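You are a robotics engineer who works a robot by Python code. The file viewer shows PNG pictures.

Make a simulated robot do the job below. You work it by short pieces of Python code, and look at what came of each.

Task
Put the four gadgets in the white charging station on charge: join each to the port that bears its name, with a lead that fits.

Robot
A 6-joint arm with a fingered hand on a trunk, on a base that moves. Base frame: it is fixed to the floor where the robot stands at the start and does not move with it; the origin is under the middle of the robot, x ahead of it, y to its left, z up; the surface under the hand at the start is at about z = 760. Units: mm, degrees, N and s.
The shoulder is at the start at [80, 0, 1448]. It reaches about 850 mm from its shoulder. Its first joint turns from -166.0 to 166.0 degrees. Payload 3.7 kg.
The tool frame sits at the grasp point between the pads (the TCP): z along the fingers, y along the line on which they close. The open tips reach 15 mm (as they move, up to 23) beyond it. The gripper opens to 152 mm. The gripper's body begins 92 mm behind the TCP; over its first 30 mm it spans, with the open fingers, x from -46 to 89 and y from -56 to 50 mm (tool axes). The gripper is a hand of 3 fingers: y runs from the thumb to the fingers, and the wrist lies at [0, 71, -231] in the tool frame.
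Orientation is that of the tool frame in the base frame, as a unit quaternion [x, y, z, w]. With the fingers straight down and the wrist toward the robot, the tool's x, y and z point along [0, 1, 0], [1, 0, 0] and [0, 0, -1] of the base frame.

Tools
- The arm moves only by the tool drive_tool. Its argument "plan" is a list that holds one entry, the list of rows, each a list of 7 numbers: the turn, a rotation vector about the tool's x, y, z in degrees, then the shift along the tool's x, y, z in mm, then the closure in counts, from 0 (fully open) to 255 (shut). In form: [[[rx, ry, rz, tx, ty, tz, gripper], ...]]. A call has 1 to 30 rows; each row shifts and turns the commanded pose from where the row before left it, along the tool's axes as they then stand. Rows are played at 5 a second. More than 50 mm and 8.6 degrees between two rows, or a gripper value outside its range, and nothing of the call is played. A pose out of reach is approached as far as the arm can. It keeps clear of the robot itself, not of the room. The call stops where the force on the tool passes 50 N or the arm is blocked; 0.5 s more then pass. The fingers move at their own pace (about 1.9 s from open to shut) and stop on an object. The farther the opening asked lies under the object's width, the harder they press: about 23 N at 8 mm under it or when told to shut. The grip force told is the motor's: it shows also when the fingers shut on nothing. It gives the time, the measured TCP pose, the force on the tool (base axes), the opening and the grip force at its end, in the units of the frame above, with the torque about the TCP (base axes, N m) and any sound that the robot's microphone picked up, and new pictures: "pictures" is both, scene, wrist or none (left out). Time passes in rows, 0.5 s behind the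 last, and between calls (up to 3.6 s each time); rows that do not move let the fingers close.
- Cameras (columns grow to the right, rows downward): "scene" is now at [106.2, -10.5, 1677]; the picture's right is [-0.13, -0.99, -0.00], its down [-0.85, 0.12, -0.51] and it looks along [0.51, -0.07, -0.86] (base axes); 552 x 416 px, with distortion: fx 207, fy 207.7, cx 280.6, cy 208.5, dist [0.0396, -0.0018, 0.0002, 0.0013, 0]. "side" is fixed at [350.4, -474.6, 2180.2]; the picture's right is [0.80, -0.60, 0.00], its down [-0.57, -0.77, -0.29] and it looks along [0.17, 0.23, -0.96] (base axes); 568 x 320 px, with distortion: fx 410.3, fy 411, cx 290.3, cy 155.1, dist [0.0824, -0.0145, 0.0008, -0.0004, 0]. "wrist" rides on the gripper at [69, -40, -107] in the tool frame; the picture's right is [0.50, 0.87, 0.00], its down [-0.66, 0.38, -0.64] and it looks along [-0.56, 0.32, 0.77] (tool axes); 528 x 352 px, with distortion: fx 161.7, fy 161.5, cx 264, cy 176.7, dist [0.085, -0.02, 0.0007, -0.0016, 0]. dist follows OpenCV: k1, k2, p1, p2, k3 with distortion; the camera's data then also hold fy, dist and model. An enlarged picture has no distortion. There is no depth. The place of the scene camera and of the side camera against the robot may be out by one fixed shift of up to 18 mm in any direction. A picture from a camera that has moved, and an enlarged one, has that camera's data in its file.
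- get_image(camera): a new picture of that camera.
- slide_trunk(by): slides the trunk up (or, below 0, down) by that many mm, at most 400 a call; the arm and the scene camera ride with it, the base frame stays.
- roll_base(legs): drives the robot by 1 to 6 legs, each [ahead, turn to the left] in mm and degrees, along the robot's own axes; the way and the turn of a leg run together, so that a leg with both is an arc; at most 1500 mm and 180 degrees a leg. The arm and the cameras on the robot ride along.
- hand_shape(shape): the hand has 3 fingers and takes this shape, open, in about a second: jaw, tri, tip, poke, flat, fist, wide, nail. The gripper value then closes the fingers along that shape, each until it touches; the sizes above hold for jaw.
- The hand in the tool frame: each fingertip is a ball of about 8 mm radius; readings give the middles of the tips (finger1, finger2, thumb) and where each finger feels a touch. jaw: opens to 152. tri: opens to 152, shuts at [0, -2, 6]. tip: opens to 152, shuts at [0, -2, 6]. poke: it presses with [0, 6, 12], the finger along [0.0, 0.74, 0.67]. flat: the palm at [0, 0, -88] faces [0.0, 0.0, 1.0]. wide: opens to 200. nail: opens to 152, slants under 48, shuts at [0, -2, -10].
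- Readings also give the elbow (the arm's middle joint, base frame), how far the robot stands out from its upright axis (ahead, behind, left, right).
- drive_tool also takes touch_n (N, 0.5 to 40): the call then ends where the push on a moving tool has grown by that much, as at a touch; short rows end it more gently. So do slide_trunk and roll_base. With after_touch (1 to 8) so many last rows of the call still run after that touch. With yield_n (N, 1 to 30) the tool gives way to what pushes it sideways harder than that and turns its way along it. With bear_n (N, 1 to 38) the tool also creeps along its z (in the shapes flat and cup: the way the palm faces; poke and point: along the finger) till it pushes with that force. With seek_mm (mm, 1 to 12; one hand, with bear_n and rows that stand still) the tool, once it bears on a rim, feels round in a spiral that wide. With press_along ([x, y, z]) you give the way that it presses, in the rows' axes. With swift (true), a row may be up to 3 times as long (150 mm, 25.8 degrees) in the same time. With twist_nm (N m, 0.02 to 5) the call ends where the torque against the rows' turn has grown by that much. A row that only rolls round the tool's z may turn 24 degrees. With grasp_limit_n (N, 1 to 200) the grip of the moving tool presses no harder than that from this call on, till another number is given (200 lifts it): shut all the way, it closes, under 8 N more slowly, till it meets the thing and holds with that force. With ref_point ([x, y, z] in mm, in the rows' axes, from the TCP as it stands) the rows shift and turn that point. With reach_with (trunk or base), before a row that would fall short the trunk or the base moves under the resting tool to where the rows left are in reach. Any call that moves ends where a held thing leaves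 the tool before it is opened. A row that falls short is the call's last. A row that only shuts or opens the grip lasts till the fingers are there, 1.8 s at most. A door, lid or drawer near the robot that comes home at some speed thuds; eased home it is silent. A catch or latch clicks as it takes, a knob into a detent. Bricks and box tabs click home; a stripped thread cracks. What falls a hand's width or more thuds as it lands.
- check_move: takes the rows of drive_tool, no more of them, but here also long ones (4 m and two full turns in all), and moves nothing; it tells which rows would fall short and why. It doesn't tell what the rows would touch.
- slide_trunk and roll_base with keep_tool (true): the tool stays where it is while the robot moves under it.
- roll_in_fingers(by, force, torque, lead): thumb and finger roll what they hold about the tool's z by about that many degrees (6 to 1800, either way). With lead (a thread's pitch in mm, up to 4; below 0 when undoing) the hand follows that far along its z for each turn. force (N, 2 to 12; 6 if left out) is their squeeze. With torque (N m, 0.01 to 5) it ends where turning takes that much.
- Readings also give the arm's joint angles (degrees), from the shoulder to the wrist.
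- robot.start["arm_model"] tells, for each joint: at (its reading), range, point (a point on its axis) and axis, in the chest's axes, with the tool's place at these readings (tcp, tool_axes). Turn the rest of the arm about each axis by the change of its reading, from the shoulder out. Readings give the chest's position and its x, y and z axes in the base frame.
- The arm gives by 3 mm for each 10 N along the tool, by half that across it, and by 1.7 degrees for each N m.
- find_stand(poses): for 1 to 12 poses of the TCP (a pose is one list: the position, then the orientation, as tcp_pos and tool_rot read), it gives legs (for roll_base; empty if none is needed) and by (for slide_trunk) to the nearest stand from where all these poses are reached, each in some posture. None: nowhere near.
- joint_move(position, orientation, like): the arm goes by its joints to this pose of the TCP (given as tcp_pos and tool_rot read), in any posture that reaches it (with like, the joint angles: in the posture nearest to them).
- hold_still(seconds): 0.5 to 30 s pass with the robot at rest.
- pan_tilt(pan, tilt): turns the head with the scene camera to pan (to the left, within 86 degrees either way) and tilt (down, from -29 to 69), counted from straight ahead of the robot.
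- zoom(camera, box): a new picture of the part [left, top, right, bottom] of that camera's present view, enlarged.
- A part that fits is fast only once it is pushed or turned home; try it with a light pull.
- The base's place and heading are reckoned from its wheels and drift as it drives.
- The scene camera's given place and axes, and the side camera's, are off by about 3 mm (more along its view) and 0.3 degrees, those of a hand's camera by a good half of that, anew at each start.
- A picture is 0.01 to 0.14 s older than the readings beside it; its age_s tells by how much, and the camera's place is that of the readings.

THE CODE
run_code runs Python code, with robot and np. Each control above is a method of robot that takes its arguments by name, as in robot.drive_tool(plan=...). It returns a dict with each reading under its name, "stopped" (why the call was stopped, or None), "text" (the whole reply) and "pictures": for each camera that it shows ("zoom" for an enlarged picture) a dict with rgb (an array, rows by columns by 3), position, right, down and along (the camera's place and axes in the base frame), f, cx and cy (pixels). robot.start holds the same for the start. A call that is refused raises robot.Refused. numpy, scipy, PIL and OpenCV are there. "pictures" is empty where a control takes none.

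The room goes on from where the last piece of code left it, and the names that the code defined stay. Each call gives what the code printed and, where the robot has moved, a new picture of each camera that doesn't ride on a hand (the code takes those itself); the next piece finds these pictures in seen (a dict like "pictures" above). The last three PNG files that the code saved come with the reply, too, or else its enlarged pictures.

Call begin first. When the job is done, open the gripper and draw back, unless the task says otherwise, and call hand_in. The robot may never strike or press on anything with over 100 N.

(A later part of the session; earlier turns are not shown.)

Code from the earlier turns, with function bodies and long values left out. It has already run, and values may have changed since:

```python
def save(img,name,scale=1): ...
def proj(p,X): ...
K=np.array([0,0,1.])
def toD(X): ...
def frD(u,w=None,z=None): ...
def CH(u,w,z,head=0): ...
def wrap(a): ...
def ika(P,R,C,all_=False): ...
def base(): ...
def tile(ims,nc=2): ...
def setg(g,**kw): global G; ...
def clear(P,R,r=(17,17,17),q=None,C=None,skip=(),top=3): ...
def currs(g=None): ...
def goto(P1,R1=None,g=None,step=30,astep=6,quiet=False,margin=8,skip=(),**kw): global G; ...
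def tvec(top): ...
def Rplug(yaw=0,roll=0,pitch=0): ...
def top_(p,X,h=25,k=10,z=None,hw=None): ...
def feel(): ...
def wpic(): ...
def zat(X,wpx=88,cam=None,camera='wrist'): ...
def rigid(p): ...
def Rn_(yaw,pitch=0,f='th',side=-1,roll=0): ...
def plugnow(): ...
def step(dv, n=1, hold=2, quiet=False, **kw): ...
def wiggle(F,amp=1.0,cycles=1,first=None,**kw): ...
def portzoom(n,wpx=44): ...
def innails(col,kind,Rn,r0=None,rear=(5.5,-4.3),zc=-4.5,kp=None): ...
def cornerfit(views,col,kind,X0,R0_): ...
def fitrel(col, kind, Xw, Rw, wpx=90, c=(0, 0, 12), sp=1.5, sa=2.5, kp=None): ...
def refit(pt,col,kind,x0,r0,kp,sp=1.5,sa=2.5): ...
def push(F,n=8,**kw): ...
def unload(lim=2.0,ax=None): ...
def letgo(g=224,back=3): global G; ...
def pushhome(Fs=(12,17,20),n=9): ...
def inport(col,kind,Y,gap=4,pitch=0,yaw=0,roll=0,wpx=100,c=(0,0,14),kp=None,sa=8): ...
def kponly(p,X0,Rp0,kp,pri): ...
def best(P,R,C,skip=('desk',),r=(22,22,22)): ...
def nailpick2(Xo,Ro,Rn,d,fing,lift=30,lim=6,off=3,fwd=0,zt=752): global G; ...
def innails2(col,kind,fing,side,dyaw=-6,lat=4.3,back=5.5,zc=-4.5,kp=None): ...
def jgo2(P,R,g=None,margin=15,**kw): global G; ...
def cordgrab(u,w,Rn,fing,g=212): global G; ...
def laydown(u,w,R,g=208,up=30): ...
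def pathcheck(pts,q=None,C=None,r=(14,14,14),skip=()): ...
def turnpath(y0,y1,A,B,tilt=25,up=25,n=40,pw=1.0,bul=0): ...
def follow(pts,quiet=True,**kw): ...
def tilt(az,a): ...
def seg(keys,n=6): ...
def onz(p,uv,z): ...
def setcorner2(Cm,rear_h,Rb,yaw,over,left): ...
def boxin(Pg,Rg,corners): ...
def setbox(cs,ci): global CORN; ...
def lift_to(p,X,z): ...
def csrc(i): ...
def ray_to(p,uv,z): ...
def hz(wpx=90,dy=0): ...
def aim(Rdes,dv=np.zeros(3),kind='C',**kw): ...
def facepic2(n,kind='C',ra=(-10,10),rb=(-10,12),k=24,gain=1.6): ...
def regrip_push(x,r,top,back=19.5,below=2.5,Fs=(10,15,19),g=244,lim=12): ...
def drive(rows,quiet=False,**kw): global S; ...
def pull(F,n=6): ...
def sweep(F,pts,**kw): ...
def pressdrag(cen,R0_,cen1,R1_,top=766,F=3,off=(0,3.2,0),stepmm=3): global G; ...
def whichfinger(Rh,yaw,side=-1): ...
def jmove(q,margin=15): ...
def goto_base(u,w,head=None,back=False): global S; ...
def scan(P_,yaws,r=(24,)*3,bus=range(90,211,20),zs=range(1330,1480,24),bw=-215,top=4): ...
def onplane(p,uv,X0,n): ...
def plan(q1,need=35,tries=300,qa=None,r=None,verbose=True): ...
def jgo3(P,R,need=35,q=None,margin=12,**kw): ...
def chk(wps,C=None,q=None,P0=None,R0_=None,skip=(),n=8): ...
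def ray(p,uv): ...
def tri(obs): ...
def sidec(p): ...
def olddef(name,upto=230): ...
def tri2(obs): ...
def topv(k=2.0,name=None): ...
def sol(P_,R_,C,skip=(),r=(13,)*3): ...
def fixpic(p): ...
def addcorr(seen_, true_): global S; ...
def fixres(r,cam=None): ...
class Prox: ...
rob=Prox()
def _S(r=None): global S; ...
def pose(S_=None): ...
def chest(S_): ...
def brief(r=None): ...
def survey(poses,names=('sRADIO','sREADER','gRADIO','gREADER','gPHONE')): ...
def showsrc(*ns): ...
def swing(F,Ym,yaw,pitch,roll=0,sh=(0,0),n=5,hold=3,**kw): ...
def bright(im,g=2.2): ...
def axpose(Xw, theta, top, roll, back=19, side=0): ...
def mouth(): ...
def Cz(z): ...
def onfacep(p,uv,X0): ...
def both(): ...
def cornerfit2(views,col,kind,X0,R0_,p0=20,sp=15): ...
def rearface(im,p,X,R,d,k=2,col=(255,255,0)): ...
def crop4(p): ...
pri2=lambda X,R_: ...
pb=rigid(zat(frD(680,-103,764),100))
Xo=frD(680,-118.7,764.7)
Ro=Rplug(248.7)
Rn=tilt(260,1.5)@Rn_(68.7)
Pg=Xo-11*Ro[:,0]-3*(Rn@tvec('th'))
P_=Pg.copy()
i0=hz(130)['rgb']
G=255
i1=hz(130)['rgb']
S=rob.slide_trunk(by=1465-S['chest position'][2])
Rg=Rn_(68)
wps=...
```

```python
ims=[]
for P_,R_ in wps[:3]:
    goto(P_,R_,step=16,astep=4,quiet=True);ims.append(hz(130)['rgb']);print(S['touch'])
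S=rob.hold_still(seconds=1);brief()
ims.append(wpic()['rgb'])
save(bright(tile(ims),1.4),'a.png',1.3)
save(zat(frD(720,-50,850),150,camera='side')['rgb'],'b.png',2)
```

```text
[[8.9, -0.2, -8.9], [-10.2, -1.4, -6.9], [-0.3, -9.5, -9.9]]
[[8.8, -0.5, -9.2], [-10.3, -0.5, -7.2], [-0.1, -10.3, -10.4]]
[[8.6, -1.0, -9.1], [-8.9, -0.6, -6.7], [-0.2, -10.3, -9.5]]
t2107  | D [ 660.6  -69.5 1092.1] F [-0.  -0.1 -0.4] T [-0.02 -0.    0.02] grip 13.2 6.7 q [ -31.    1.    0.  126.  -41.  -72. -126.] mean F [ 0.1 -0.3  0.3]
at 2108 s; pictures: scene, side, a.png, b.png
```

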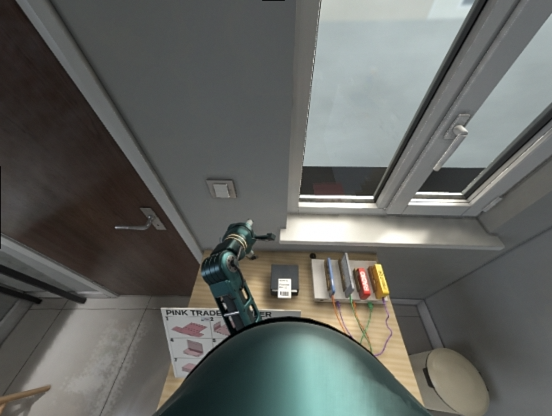

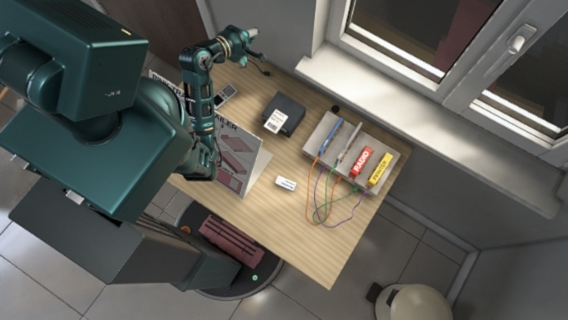

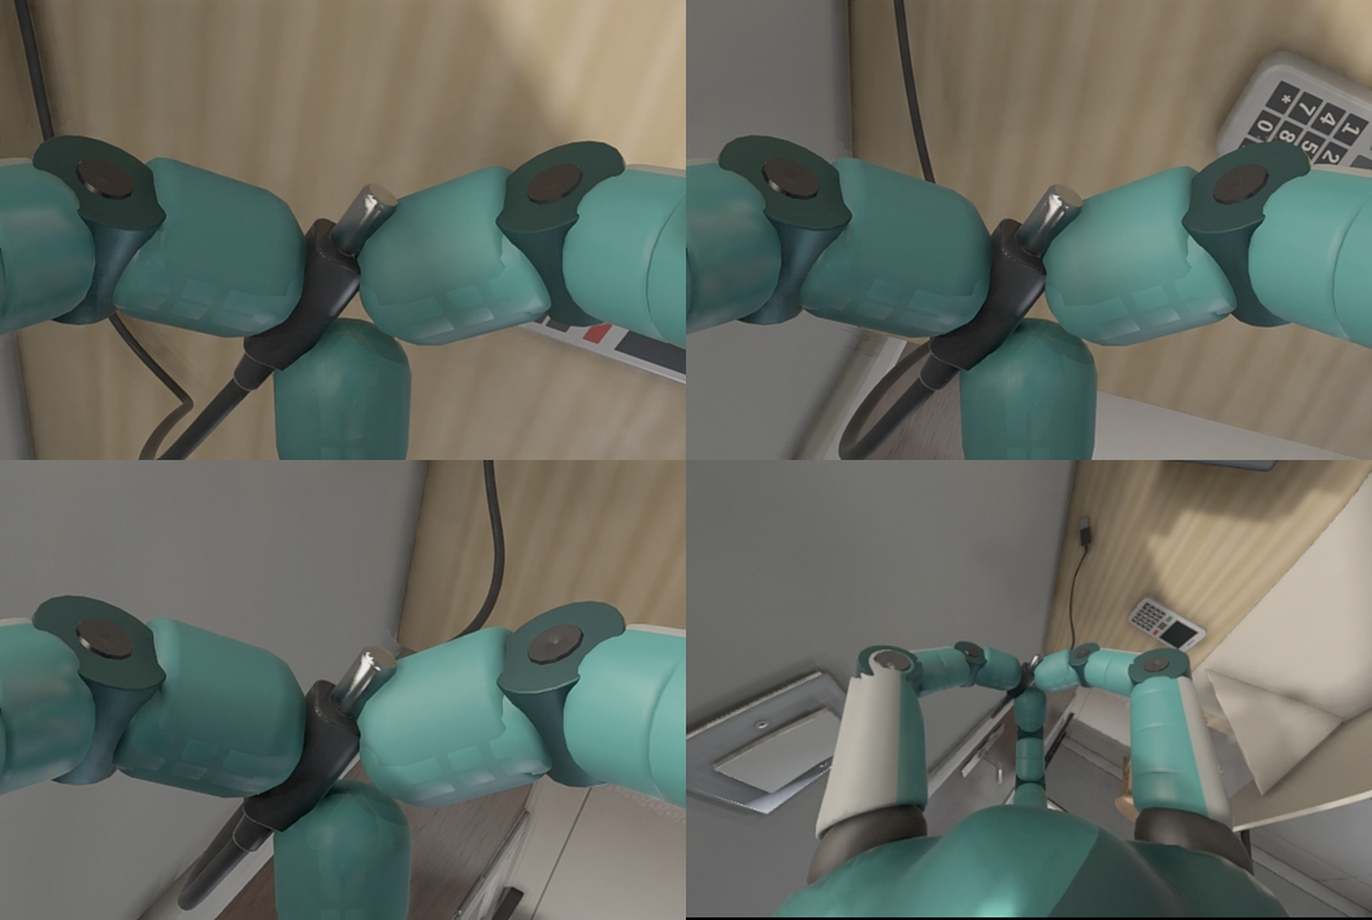

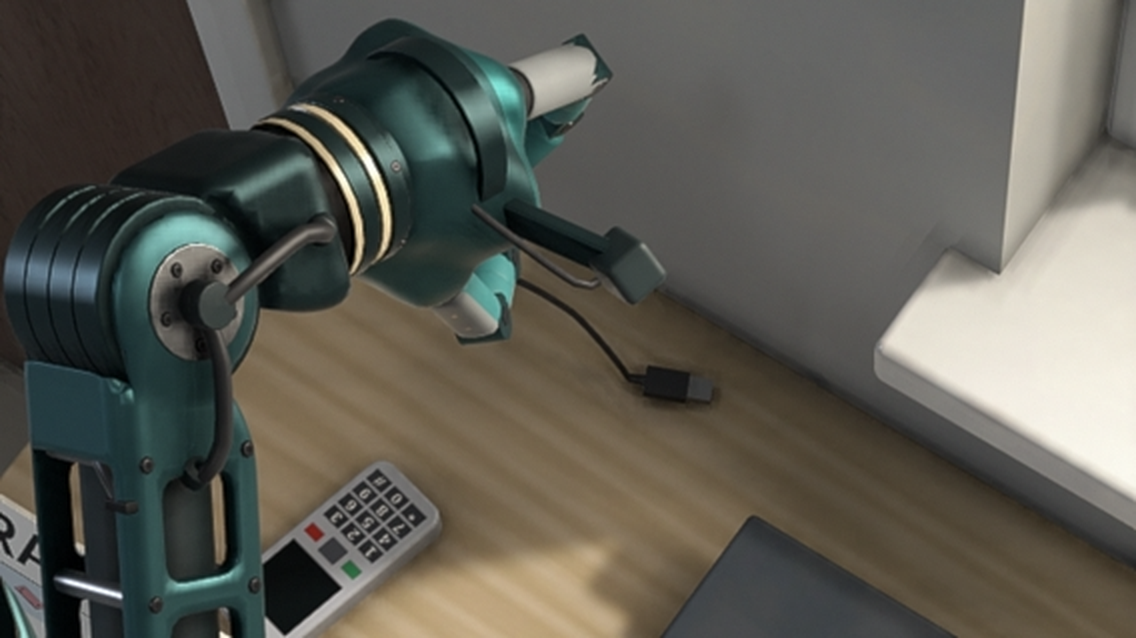

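```python
P,R=pose();ok=True
for bu in (150,120,90,60,40):
    C=CH(bu,-226,1465,2.5);q,m_=min(ika(P,R,C),key=lambda s:np.abs(s[0]-np.array(S['joint angles'])).sum());c=clear(P,R,currs(),q,C)[0];print(bu,q.round(),round(m_),c);ok&=c[0]>25
if ok:
    S=rob.roll_base(legs=[[-120,0]],keep_tool=True);brief();base()
    wps=[(frD(655,-75,1200),tilt(15,48)@Rn_(68)),(frD(650,-80,1300),tilt(15,62)@Rn_(68))];chk(wps)
```

```text
150 [ -28.    5.    0.  122.  -40.  -70. -127.] 25 (91.1, 'switch', 'th')
120 [ -25.    9.    0.  116.  -38.  -68. -128.] 31 (91.1, 'switch', 'th')
90 [ -23.   13.    0.  111.  -36.  -65. -128.] 36 (91.1, 'switch', 'th')
60 [ -21.   17.    0.  104.  -35.  -62. -128.] 43 (91.1, 'switch', 'th')
40 [ -20.   20.    0.  100.  -34.  -61. -128.] 44 (91.1, 'switch', 'th')
t2112  | D [ 661.1  -68.5 1091.7] F [-0.1 -0.2 -0.8] T [0.   0.01 0.  ] grip 13.1 7.1 q [ -22.   18.    0.  103.  -35.  -62. -128.] 
base D [  58. -226.] head D 2.3 chest [  57. -227. 1466.] out [650.0, 268.0, 304.0, 304.0]
[ 655.  -75. 1200.] [ -22   16    0  120  -37  -61 -128] m 27 jump 2 (92.9, 'switch', 'th')
[ 650.  -80. 1300.] [ -22   18    0  130  -38  -59 -129] m 17 jump 2 (109.0, 'switch', 'th')
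at 2111 s; pictures: scene, side
```

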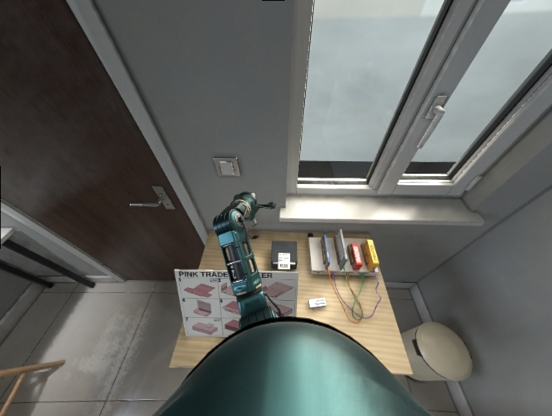

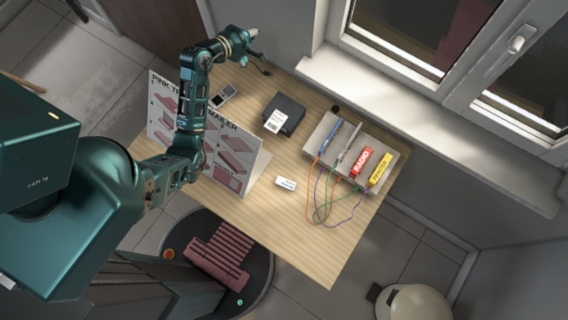

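```python
for P_,R_ in wps:
    goto(P_,R_,step=14,astep=4,quiet=True);print(S['touch'])
S=rob.hold_still(seconds=2);brief()
pw=wpic();sd=sidec(zat(frD(670,-50,950),200,camera='side'))
save(bright(pw['rgb'],1.4),'a.png',2);save(sd['rgb'],'b.png',2);save(bright(hz(130)['rgb'],1.4),'c.png')
```

```text
[[9.1, -0.4, -8.9], [-9.9, -0.8, -7.3], [-0.8, -9.6, -10.0]]
[[9.4, -0.6, -9.5], [-10.1, -1.0, -7.2], [0.5, -9.9, -10.1]]
t2118  | D [ 649.5  -78.1 1300. ] F [-0.3  0.6 -0.5] T [ 0.   -0.02 -0.02] grip 13.3 7.1 q [ -22.   18.    0.  130.  -39.  -58. -128.] mean F [-0.1 -0.  -0.1]
at 2118 s; pictures: scene, side, a.png, b.png, c.png
```

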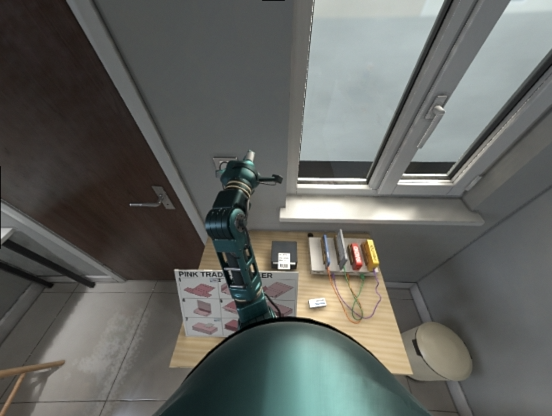

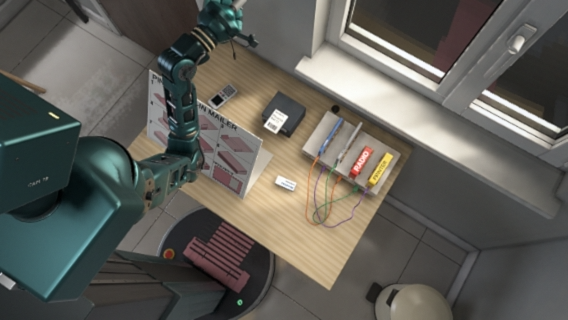

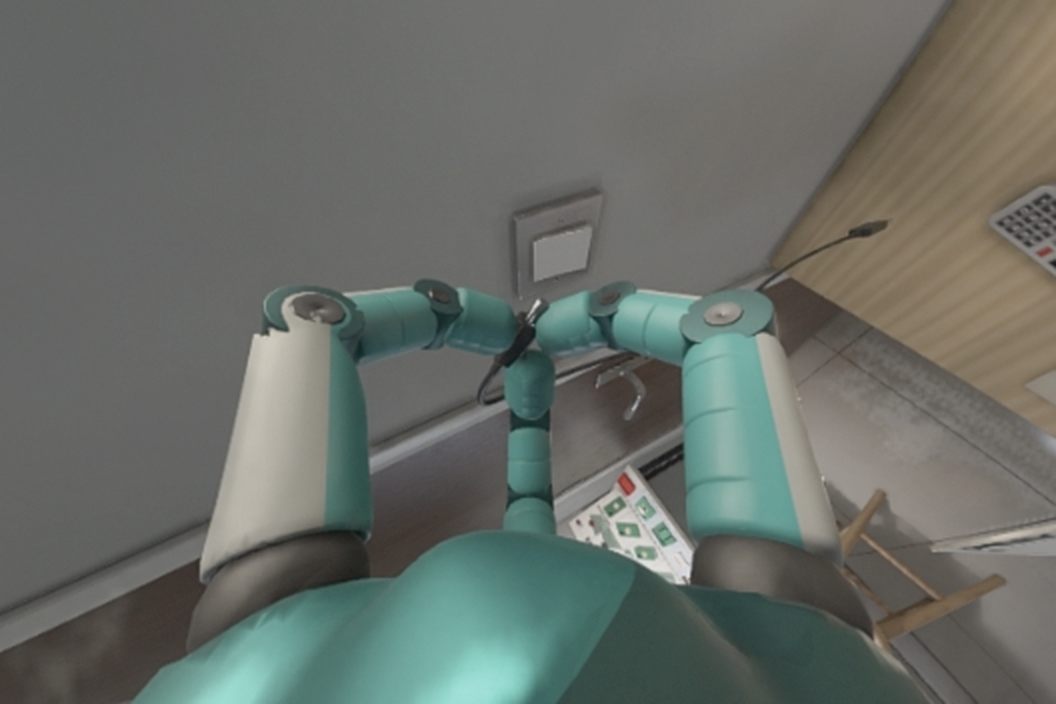

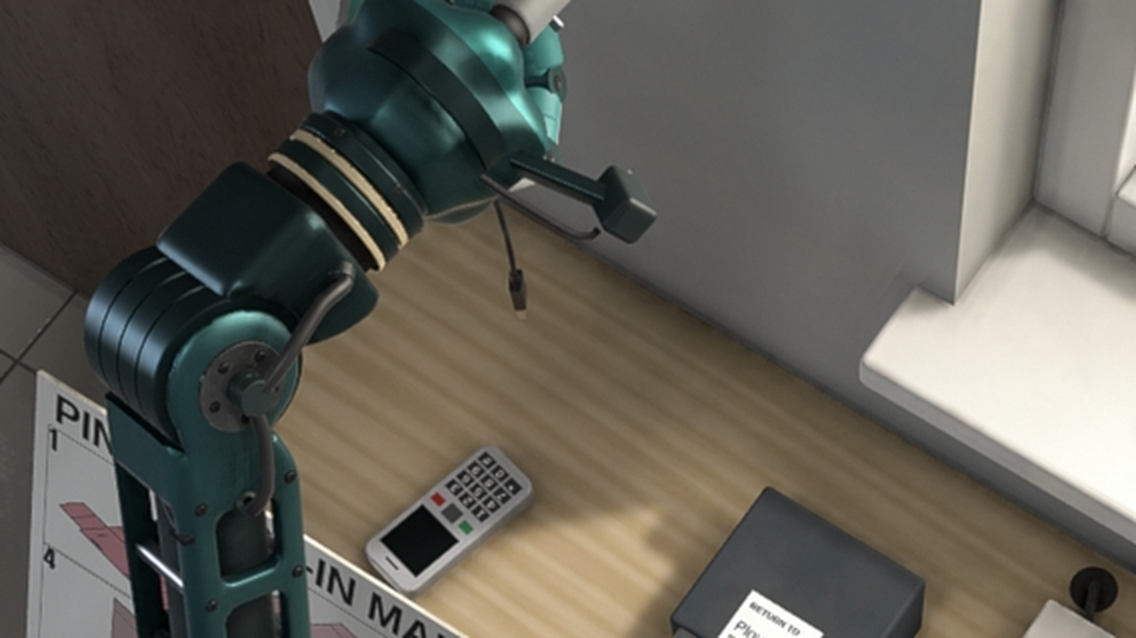

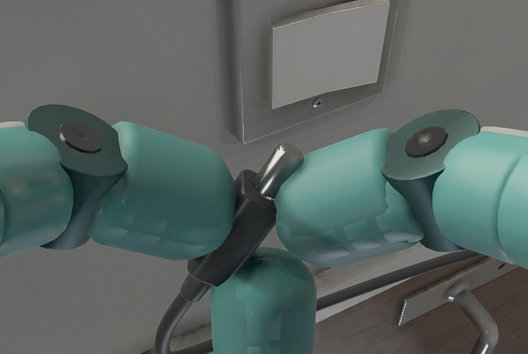

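```python
Xa,res=tri2([(rigid(pw),np.array([887,226])/2),(sd,np.array([521,317])/2)]);print(toD(Xa),res,toD(Xa-pose()[0]))
S=rob.roll_base(legs=[[-140,0]],keep_tool=True);brief();base()
wps=[(frD(640,-90,1360),tilt(12,64)@Rn_(68))];chk(wps)
```

```text
[653.41 -25.65 980.25] [2.3, 2.3] [   3.89   52.44 -319.75]
t2122  | D [ 650.   -76.5 1299.9] F [-0.4 -0.5  0.1] T [-0.   -0.01  0.02] grip 13.3 7.4 q [ -15.   35.    0.   98.  -38.  -43. -120.] 
base D [ -86. -231.] head D 2.4 chest [ -82. -232. 1465.] out [755.0, 268.0, 304.0, 304.0]
[ 640.  -90. 1360.] [ -15   39    0  104  -36  -50 -129] m 43 jump 1 (139.8, 'wall', 'th')
at 2122 s; pictures: scene, side
```

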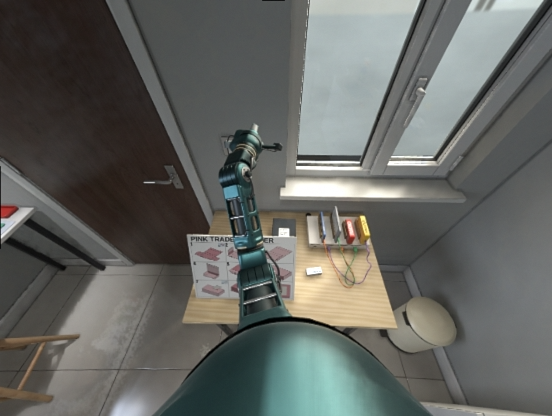

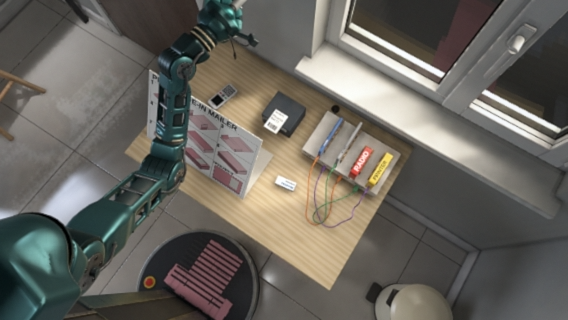

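```python
goto(*wps[0],step=15,astep=4,quiet=True)
S=rob.roll_base(legs=[[-75,0]]);brief();base()
wps=[(frD(565,-250,1370),tilt(0,62)@Rn_(58)),(frD(545,-420,1370),tilt(-16,60)@Rn_(45)),(frD(440,-450,1300),tilt(-22,55)@Rn_(40)),(frD(340,-450,1230),tilt(-26,55)@Rn_(35))]
q_=chk(wps)
```

```text
t2125  | D [ 563.1  -93.  1361. ] F [0.2 0.3 0.3] T [-0.    0.02  0.  ] grip 13.2 7.5 q [ -15.   39.    0.  105.  -36.  -50. -129.] 
base D [-158. -237.] head D 2.2 chest [-159. -235. 1465.] out [741.0, 268.0, 304.0, 304.0]
[ 565. -250. 1370.] [   0   39    0  108  -28  -54 -137] m 35 jump 2 (227.1, 'wall', 'th')
[ 545. -420. 1370.] [  15   41    0  106  -27  -54 -141] m 31 jump 2 (230.8, 'wall', 'th')
[ 440. -450. 1300.] [  20   25    0  125  -25  -61 -145] m 22 jump 3 (264.0, 'wall', 'th')
[ 340. -450. 1230.] [  23    4    0  138  -29  -54 -139] m 9 jump 3 (256.1, 'sign', 'f2')
at 2125 s; pictures: scene, side
```

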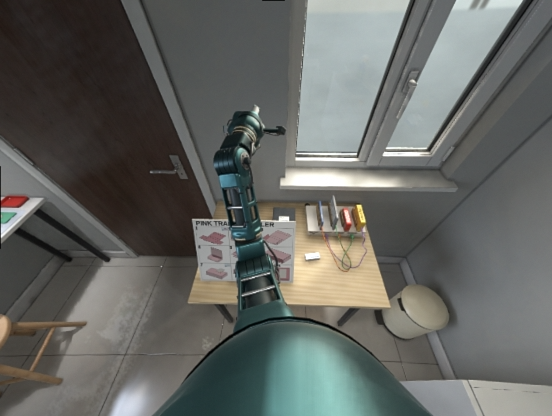

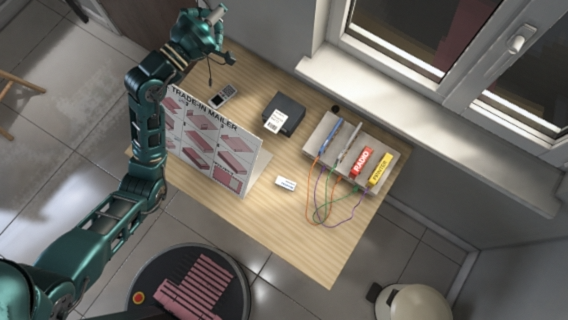

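```python
wps[-1]=(frD(370,-460,1240),tilt(-26,52)@Rn_(35));chk(wps)
for P_,R_ in wps:
    goto(P_,R_,step=16,astep=4,quiet=True);print(S['touch'])
S=rob.hold_still(seconds=2);brief()
pw=wpic();sd=sidec(zat(frD(370,-420,950),200,camera='side'));sc=zat(frD(370,-420,880),110,camera='scene')
save(bright(pw['rgb'],1.4),'a.png',2);save(sd['rgb'],'b.png',2);save(sc['rgb'],'c.png',2)
```

```text
[ 565. -250. 1370.] [   0   39    0  108  -28  -54 -137] m 35 jump 2 (227.1, 'wall', 'th')
[ 545. -420. 1370.] [  15   41    0  106  -27  -54 -141] m 31 jump 2 (230.8, 'wall', 'th')
[ 440. -450. 1300.] [  20   25    0  125  -25  -61 -145] m 22 jump 3 (264.0, 'wall', 'th')
[ 370. -460. 1240.] [  23   12    0  133  -27  -60 -142] m 14 jump 2 (258.5, 'sign', 'f2')
[[8.8, 0.4, -8.8], [-9.5, -1.1, -6.4], [-0.3, -10.0, -10.4]]
[[8.8, -0.3, -9.2], [-10.1, -0.8, -7.0], [-0.5, -9.6, -10.0]]
[[8.9, 0.2, -9.1], [-10.2, -0.4, -5.9], [-0.1, -10.1, -10.0]]
[[8.0, 0.2, -9.9], [-10.3, -1.2, -6.5], [0.4, -9.8, -9.6]]
t2141  | D [ 370.3 -458.1 1238.7] F [-0.3  0.1 -0.8] T [-0.01  0.01 -0.01] grip 13.3 6.9 q [  23.   12.    0.  133.  -27.  -60. -142.] mean F [ 0.1 -0.2 -0. ]
at 2142 s; pictures: scene, side, a.png, b.png, c.png
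```

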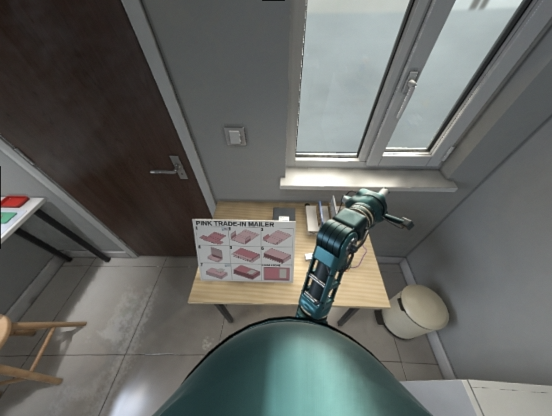

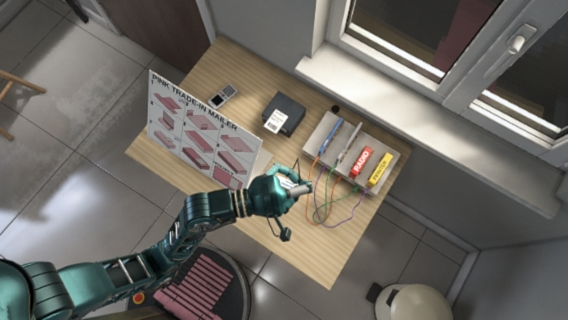

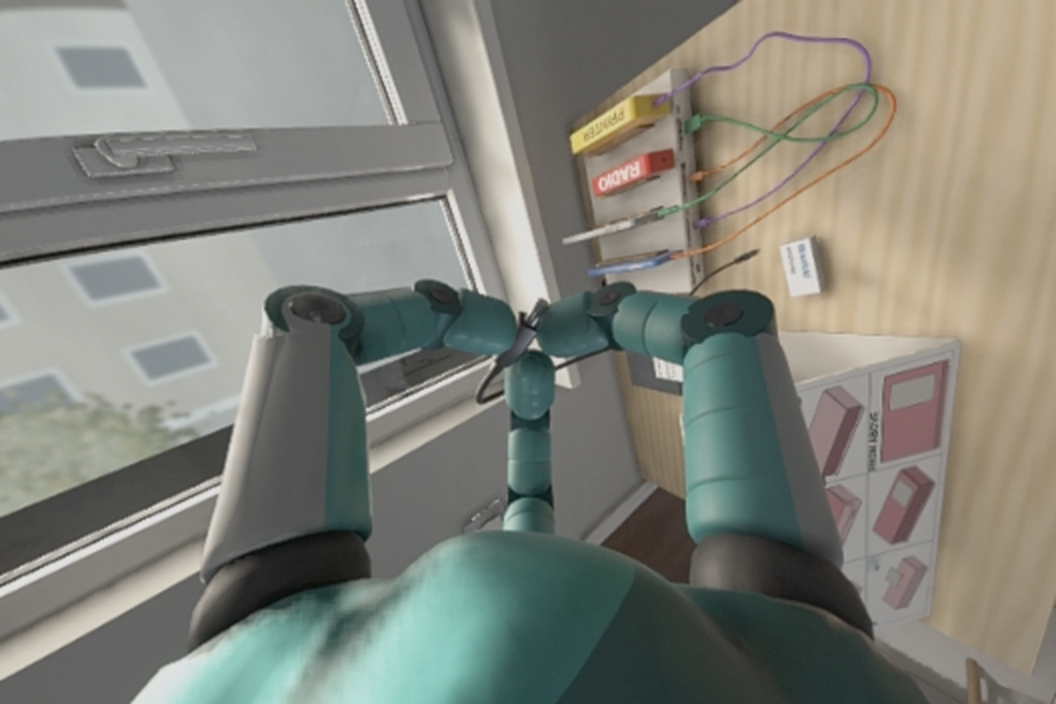

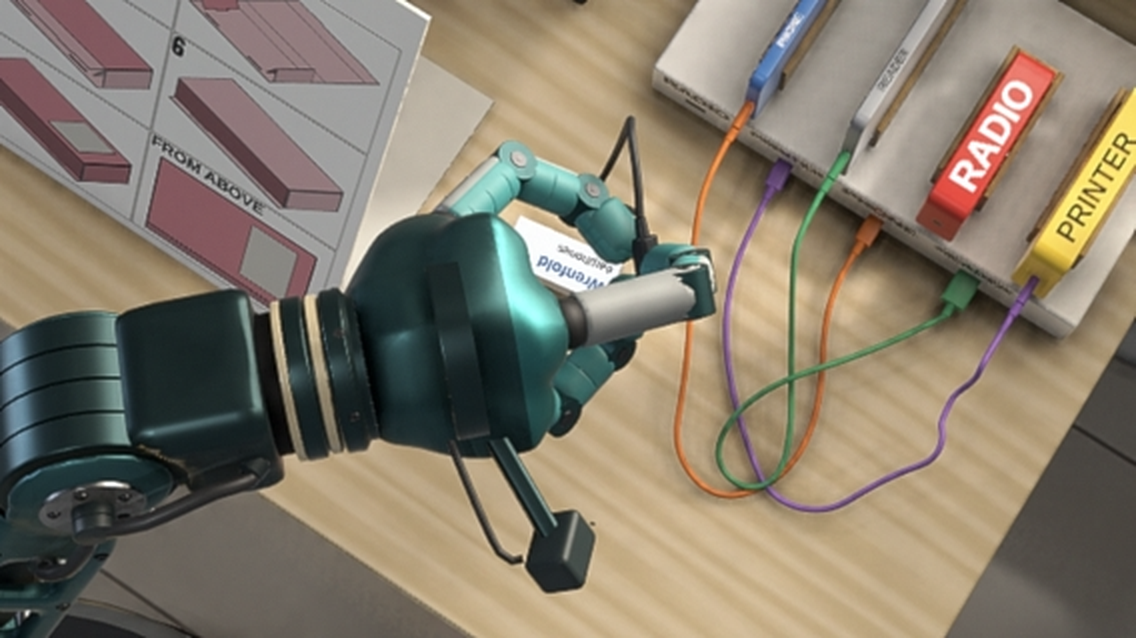

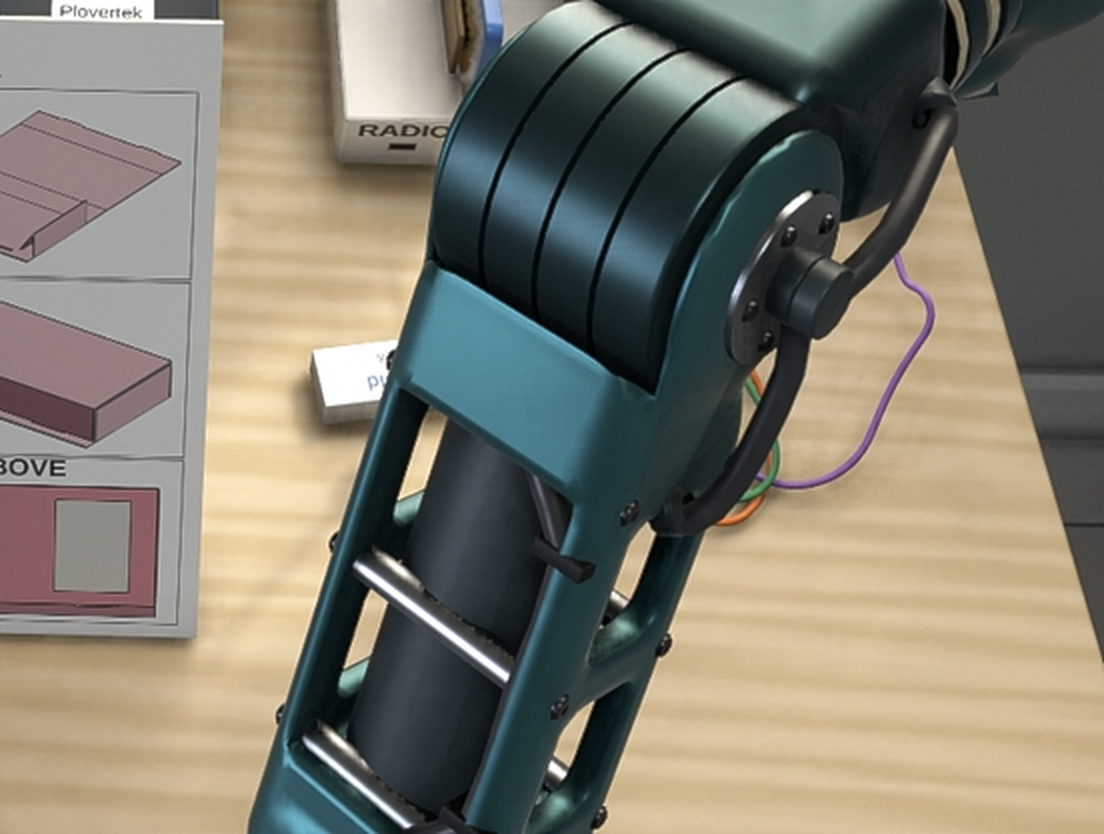

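```python
Xa,res=tri2([(rigid(pw),np.array([750,255])/2),(sc,np.array([392,355])/2)]);print(toD(Xa),res,toD(Xa-pose()[0]))
for tl,P_ in ((52,frD(370,-470,1230)),(60,frD(370,-470,1220)),(45,frD(380,-470,1200))):
    print('tilt',tl)
    wps=[(P_,tilt(-26,tl)@Rn_(y)) for y in (0,-35,-70,-105,-135)]
    chk(wps)
```

```text
[ 509.28 -377.06  696.7 ] [14.4, 14.4] [ 138.99   81.04 -542.  ]
tilt 52
[ 370. -470. 1230.] [  19   17    0  129  -44  -80 -109] m 14 jump 5 (258.2, 'sign', 'f2')
[ 370. -470. 1230.] [  19   25    0  126  -48 -105  -85] m 10 jump 3 (245.6, 'sign', 'f1')
[ 370. -470. 1230.] [  23   31    0  122  -38 -128  -58] m -13 jump 4 (244.2, 'sign', 'f1')
[ 370. -470. 1230.] [  29   35    0  120  -11 -142  -18] m -27 jump 6 (250.1, 'sign', 'f1')
[ 370. -470. 1230.] [  34   35    0  120   21 -140   25] m -28 jump 6 (251.8, 'sign', 'th')
tilt 60
[ 370. -470. 1220.] [ 19  10   0 128 -49 -69 -98] m 14 jump 6 (249.2, 'sign', 'f1')
[ 370. -470. 1220.] [ 19  18   0 127 -47 -96 -76] m 19 jump 3 (232.2, 'sign', 'f1')
[ 370. -470. 1220.] [  22   24    0  126  -35 -118  -51] m -3 jump 4 (230.9, 'sign', 'f1')
[ 370. -470. 1220.] [  29   28    0  125   -9 -132  -15] m -17 jump 5 (237.8, 'sign', 'f1')
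[ 370. -470. 1220.] [  35   27    0  125   19 -130   21] m -18 jump 5 (238.5, 'sign', 'th')
tilt 45
[ 380. -470. 1200.] [  19   19    0  123  -44  -83 -111] m 15 jump 5 (240.1, 'sign', 'f1')
[ 380. -470. 1200.] [  19   27    0  118  -47 -107  -86] m 8 jump 3 (224.7, 'sign', 'f1')
[ 380. -470. 1200.] [  23   33    0  114  -38 -128  -58] m -13 jump 4 (221.9, 'sign', 'f1')
[ 380. -470. 1200.] [  28   36    0  111  -11 -141  -17] m -26 jump 6 (225.8, 'sign', 'f1')
[ 380. -470. 1200.] [  33   36    0  111   20 -140   25] m -27 jump 5 (231.8, 'sign', 'th')
at 2142 s; pictures: none, as the robot has not moved
```

```python
P,R=pose()
for dz in (300,340,380,420):
    X=onz(rigid(pw),np.array([757,253])/2,P[2]-dz);print(dz,toD(X).round(),(proj(sd,X)*2).round(),(proj(sc,X)*2).round())
def rollscan(P_,tl,C,az=-26):
    q=np.array(S['joint angles'],float);mm=99;q4=0
    for y in range(35,-136,-10):
        ss=ika(P_,tilt(az,tl)@Rn_(y),C,True)
        if not ss: return None
        q,m_=min(ss,key=lambda s:np.abs(wrap(s[0]-q)).sum());mm=min(mm,m_)
    return round(mm)
for z in (1200,1150,1100,1050,1000):
    print(z,[(tl,rollscan(frD(340,-470,z),tl,chest(S))) for tl in (40,50,60,70,80)])
```

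```text
300 [ 415. -421.  939.] [625. 286.] [570. 256.]
340 [ 431. -413.  899.] [628. 270.] [531. 269.]
380 [ 448. -405.  859.] [631. 255.] [496. 281.]
420 [ 464. -398.  819.] [634. 240.] [463. 291.]
1200 [(40, -36), (50, -28), (60, -17), (70, -3), (80, 13)]
1150 [(40, -28), (50, -18), (60, -6), (70, 9), (80, -34)]
1100 [(40, -18), (50, -8), (60, 5), (70, 20), (80, -23)]
1050 [(40, -9), (50, 2), (60, 16), (70, -29), (80, -12)]
1000 [(40, 1), (50, 12), (60, 26), (70, -18), (80, -12)]
at 2142 s; pictures: none, as the robot has not moved
```

```python
wps=[(frD(310,-470,1170),tilt(-30,52)@Rn_(35))];chk(wps)
goto(*wps[0],step=10,astep=3,quiet=True)
S=rob.hold_still(seconds=1.5);brief()
pw=wpic();sd=sidec(zat(frD(340,-430,850),200,camera='side'));sc=zat(frD(350,-420,830),110,camera='scene')
save(bright(pw['rgb'],1.4),'a.png',2);save(sd['rgb'],'b.png',2);save(sc['rgb'],'c.png',2)
```

```text
[ 310. -470. 1170.] [  28   -4    0  134  -30  -44 -138] m 13 jump 2 (233.9, 'sign', 'f2')
t2147  | D [ 310.2 -470.4 1170.7] F [-0.6  0.  -0.5] T [-0.01  0.   -0.03] grip 13.4 7.1 q [  28.   -4.    0.  134.  -29.  -44. -138.] mean F [ 0.2 -0.1 -0.2]
at 2147 s; pictures: scene, side, a.png, b.png, c.png
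```

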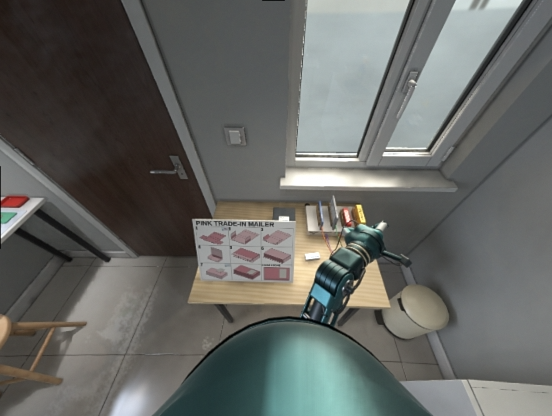

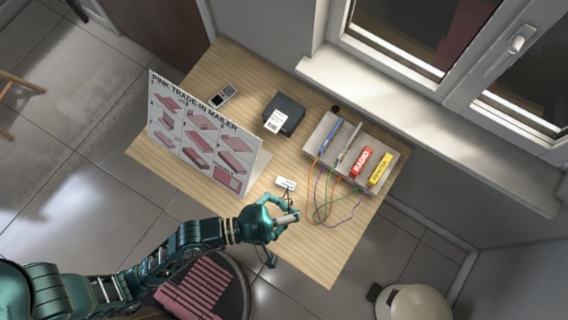

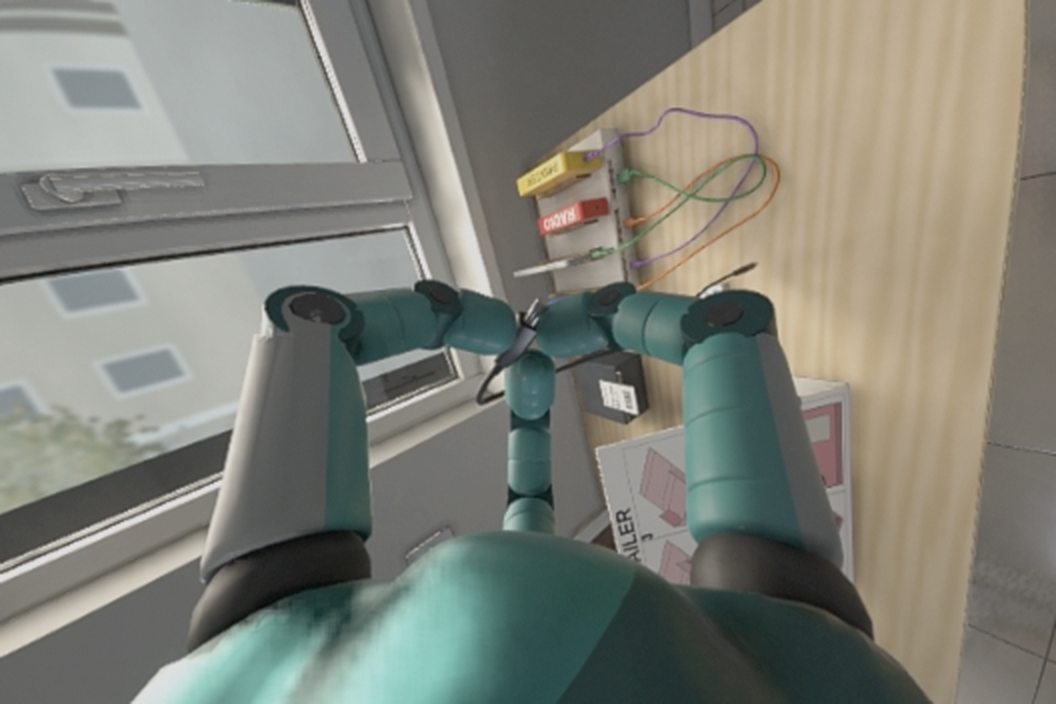

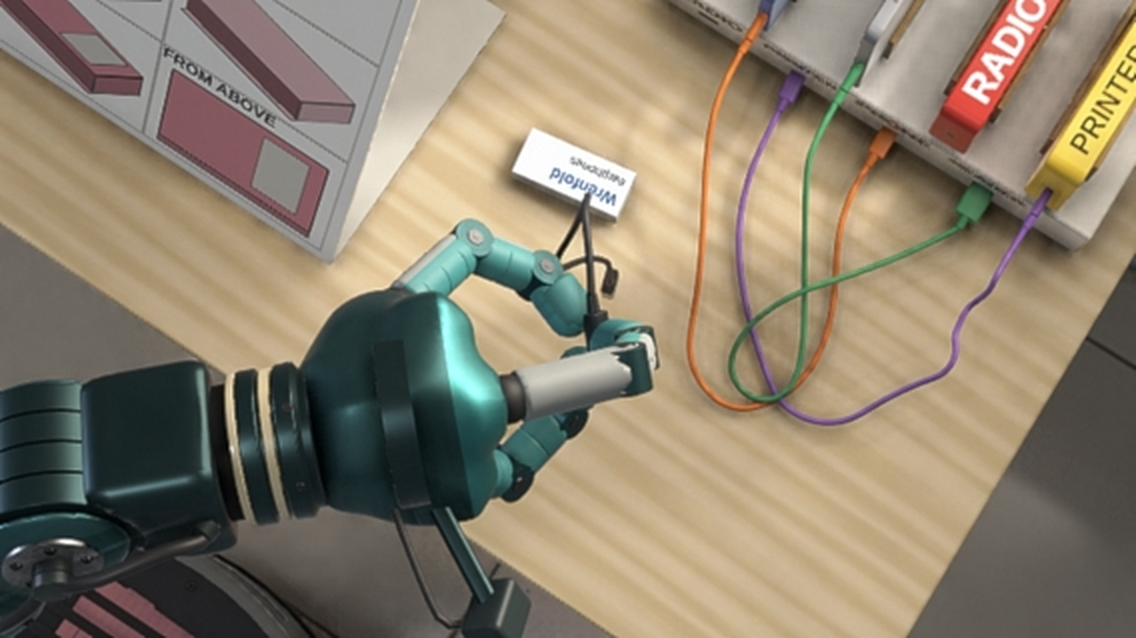

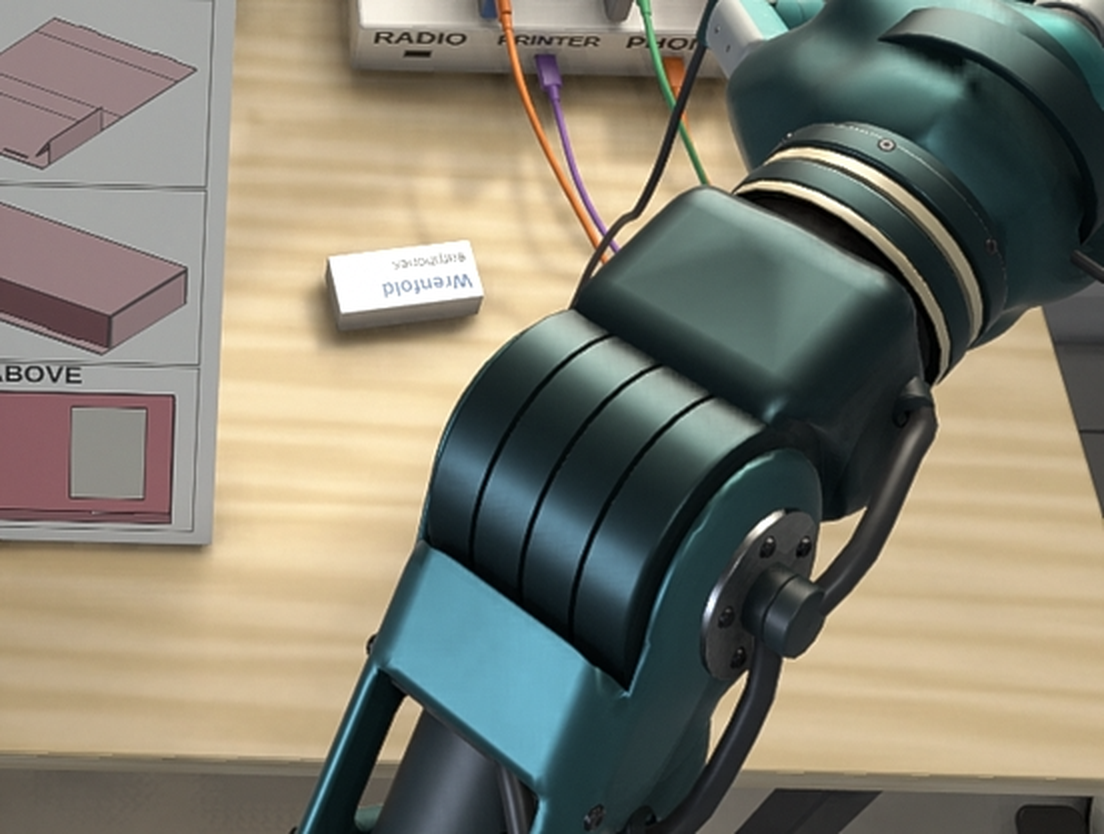

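```python
Xa,res=tri2([(rigid(pw),np.array([755,265])/2),(sd,np.array([609,293])/2)]);print(toD(Xa),res,toD(Xa-pose()[0]))
for u_,w_ in ((290,-470),(310,-450),(330,-430)):
  for z in (1180,1150,1120,1090):
    print(u_,w_,z,[(tl,rollscan(frD(u_,w_,z),tl,chest(S),-28)) for tl in (55,60,65,70,75)])
```

```text
[ 387.16 -421.55  779.02] [0.7, 0.7] [  76.91   48.8  -391.68]
290 -470 1180 [(55, -23), (60, -17), (65, -9), (70, -1), (75, 7)]
290 -470 1150 [(55, -16), (60, -9), (65, -2), (70, 7), (75, 11)]
290 -470 1120 [(55, -10), (60, -2), (65, 6), (70, 14), (75, -37)]
290 -470 1090 [(55, -3), (60, 5), (65, 13), (70, -39), (75, -30)]
310 -450 1180 [(55, -23), (60, -16), (65, -9), (70, 0), (75, 8)]
310 -450 1150 [(55, -16), (60, -9), (65, -1), (70, 7), (75, 12)]
310 -450 1120 [(55, -9), (60, -2), (65, 6), (70, 15), (75, 16)]
310 -450 1090 [(55, -2), (60, 5), (65, 13), (70, 20), (75, -29)]
330 -430 1180 [(55, -22), (60, -15), (65, -8), (70, 0), (75, 9)]
330 -430 1150 [(55, -15), (60, -8), (65, -1), (70, 8), (75, 13)]
330 -430 1120 [(55, -8), (60, -1), (65, 6), (70, 15), (75, 18)]
330 -430 1090 [(55, -2), (60, 6), (65, 14), (70, 22), (75, 23)]
at 2147 s; pictures: none, as the robot has not moved
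```

```python
wps=[(frD(268,-480,1160),tilt(-34,54)@Rn_(35)),(frD(262,-485,1120),tilt(-34,54)@Rn_(30)),(frD(262,-510,1070),tilt(-36,56)@Rn_(5)),(frD(270,-520,1020),tilt(-36,52)@Rn_(-35)),(frD(280,-520,970),tilt(-36,45)@Rn_(-75)),(frD(295,-505,920),tilt(-34,35)@Rn_(-105))]
q_=chk(wps)
```

```text
[ 268. -480. 1160.] [  32  -12    0  136  -31  -36 -138] m 11 jump 1 (237.0, 'sign', 'f2')
[ 262. -485. 1120.] [  33  -15    0  130  -42  -31 -122] m 12 jump 2 (243.0, 'sign', 'f2')
[ 262. -510. 1070.] [ 31 -13   0 118 -64 -41 -81] m 19 jump 7 (241.1, 'sign', 'f2')
[ 270. -520. 1020.] [ 29  -4   0 110 -51 -69 -59] m 30 jump 4 (235.0, 'desk', 'f1')
[ 280. -520.  970.] [ 32   5   0 100 -32 -91 -38] m 24 jump 4 (194.5, 'desk', 'th')
[ 295. -505.  920.] [  35   14    0   84  -12 -102  -16] m 13 jump 3 (142.7, 'desk', 'th')
at 2147 s; pictures: none, as the robot has not moved
```

```python
ims=[]
for P_,R_ in wps[:4]:
    goto(P_,R_,step=10,astep=4,quiet=True);print(S['touch']);ims.append(topv(1.4))
brief();save(tile(ims),'a.png');save(bright(wpic()['rgb'],1.3),'b.png',2)
```

```text
[[9.3, 0.4, -8.9], [-9.7, -0.6, -7.3], [0.0, -9.9, -10.1]]
[[7.0, 0.5, -7.9], [-9.5, 0.2, -6.8], [-0.2, -9.5, -9.4]]
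[[9.5, -0.2, -7.3], [-10.3, -0.5, -6.7], [0.2, -10.2, -10.4]]
[[9.8, -0.4, -7.9], [-10.0, -1.3, -7.1], [0.1, -9.7, -9.4]]
t2156  | D [ 270.1 -518.8 1021.3] F [ 0.3  0.4 -0.7] T [0.   0.01 0.01] grip 13.3 7.3 q [ 29.  -4.   0. 111. -51. -70. -60.]
at 2156 s; pictures: scene, side, a.png, b.png
```

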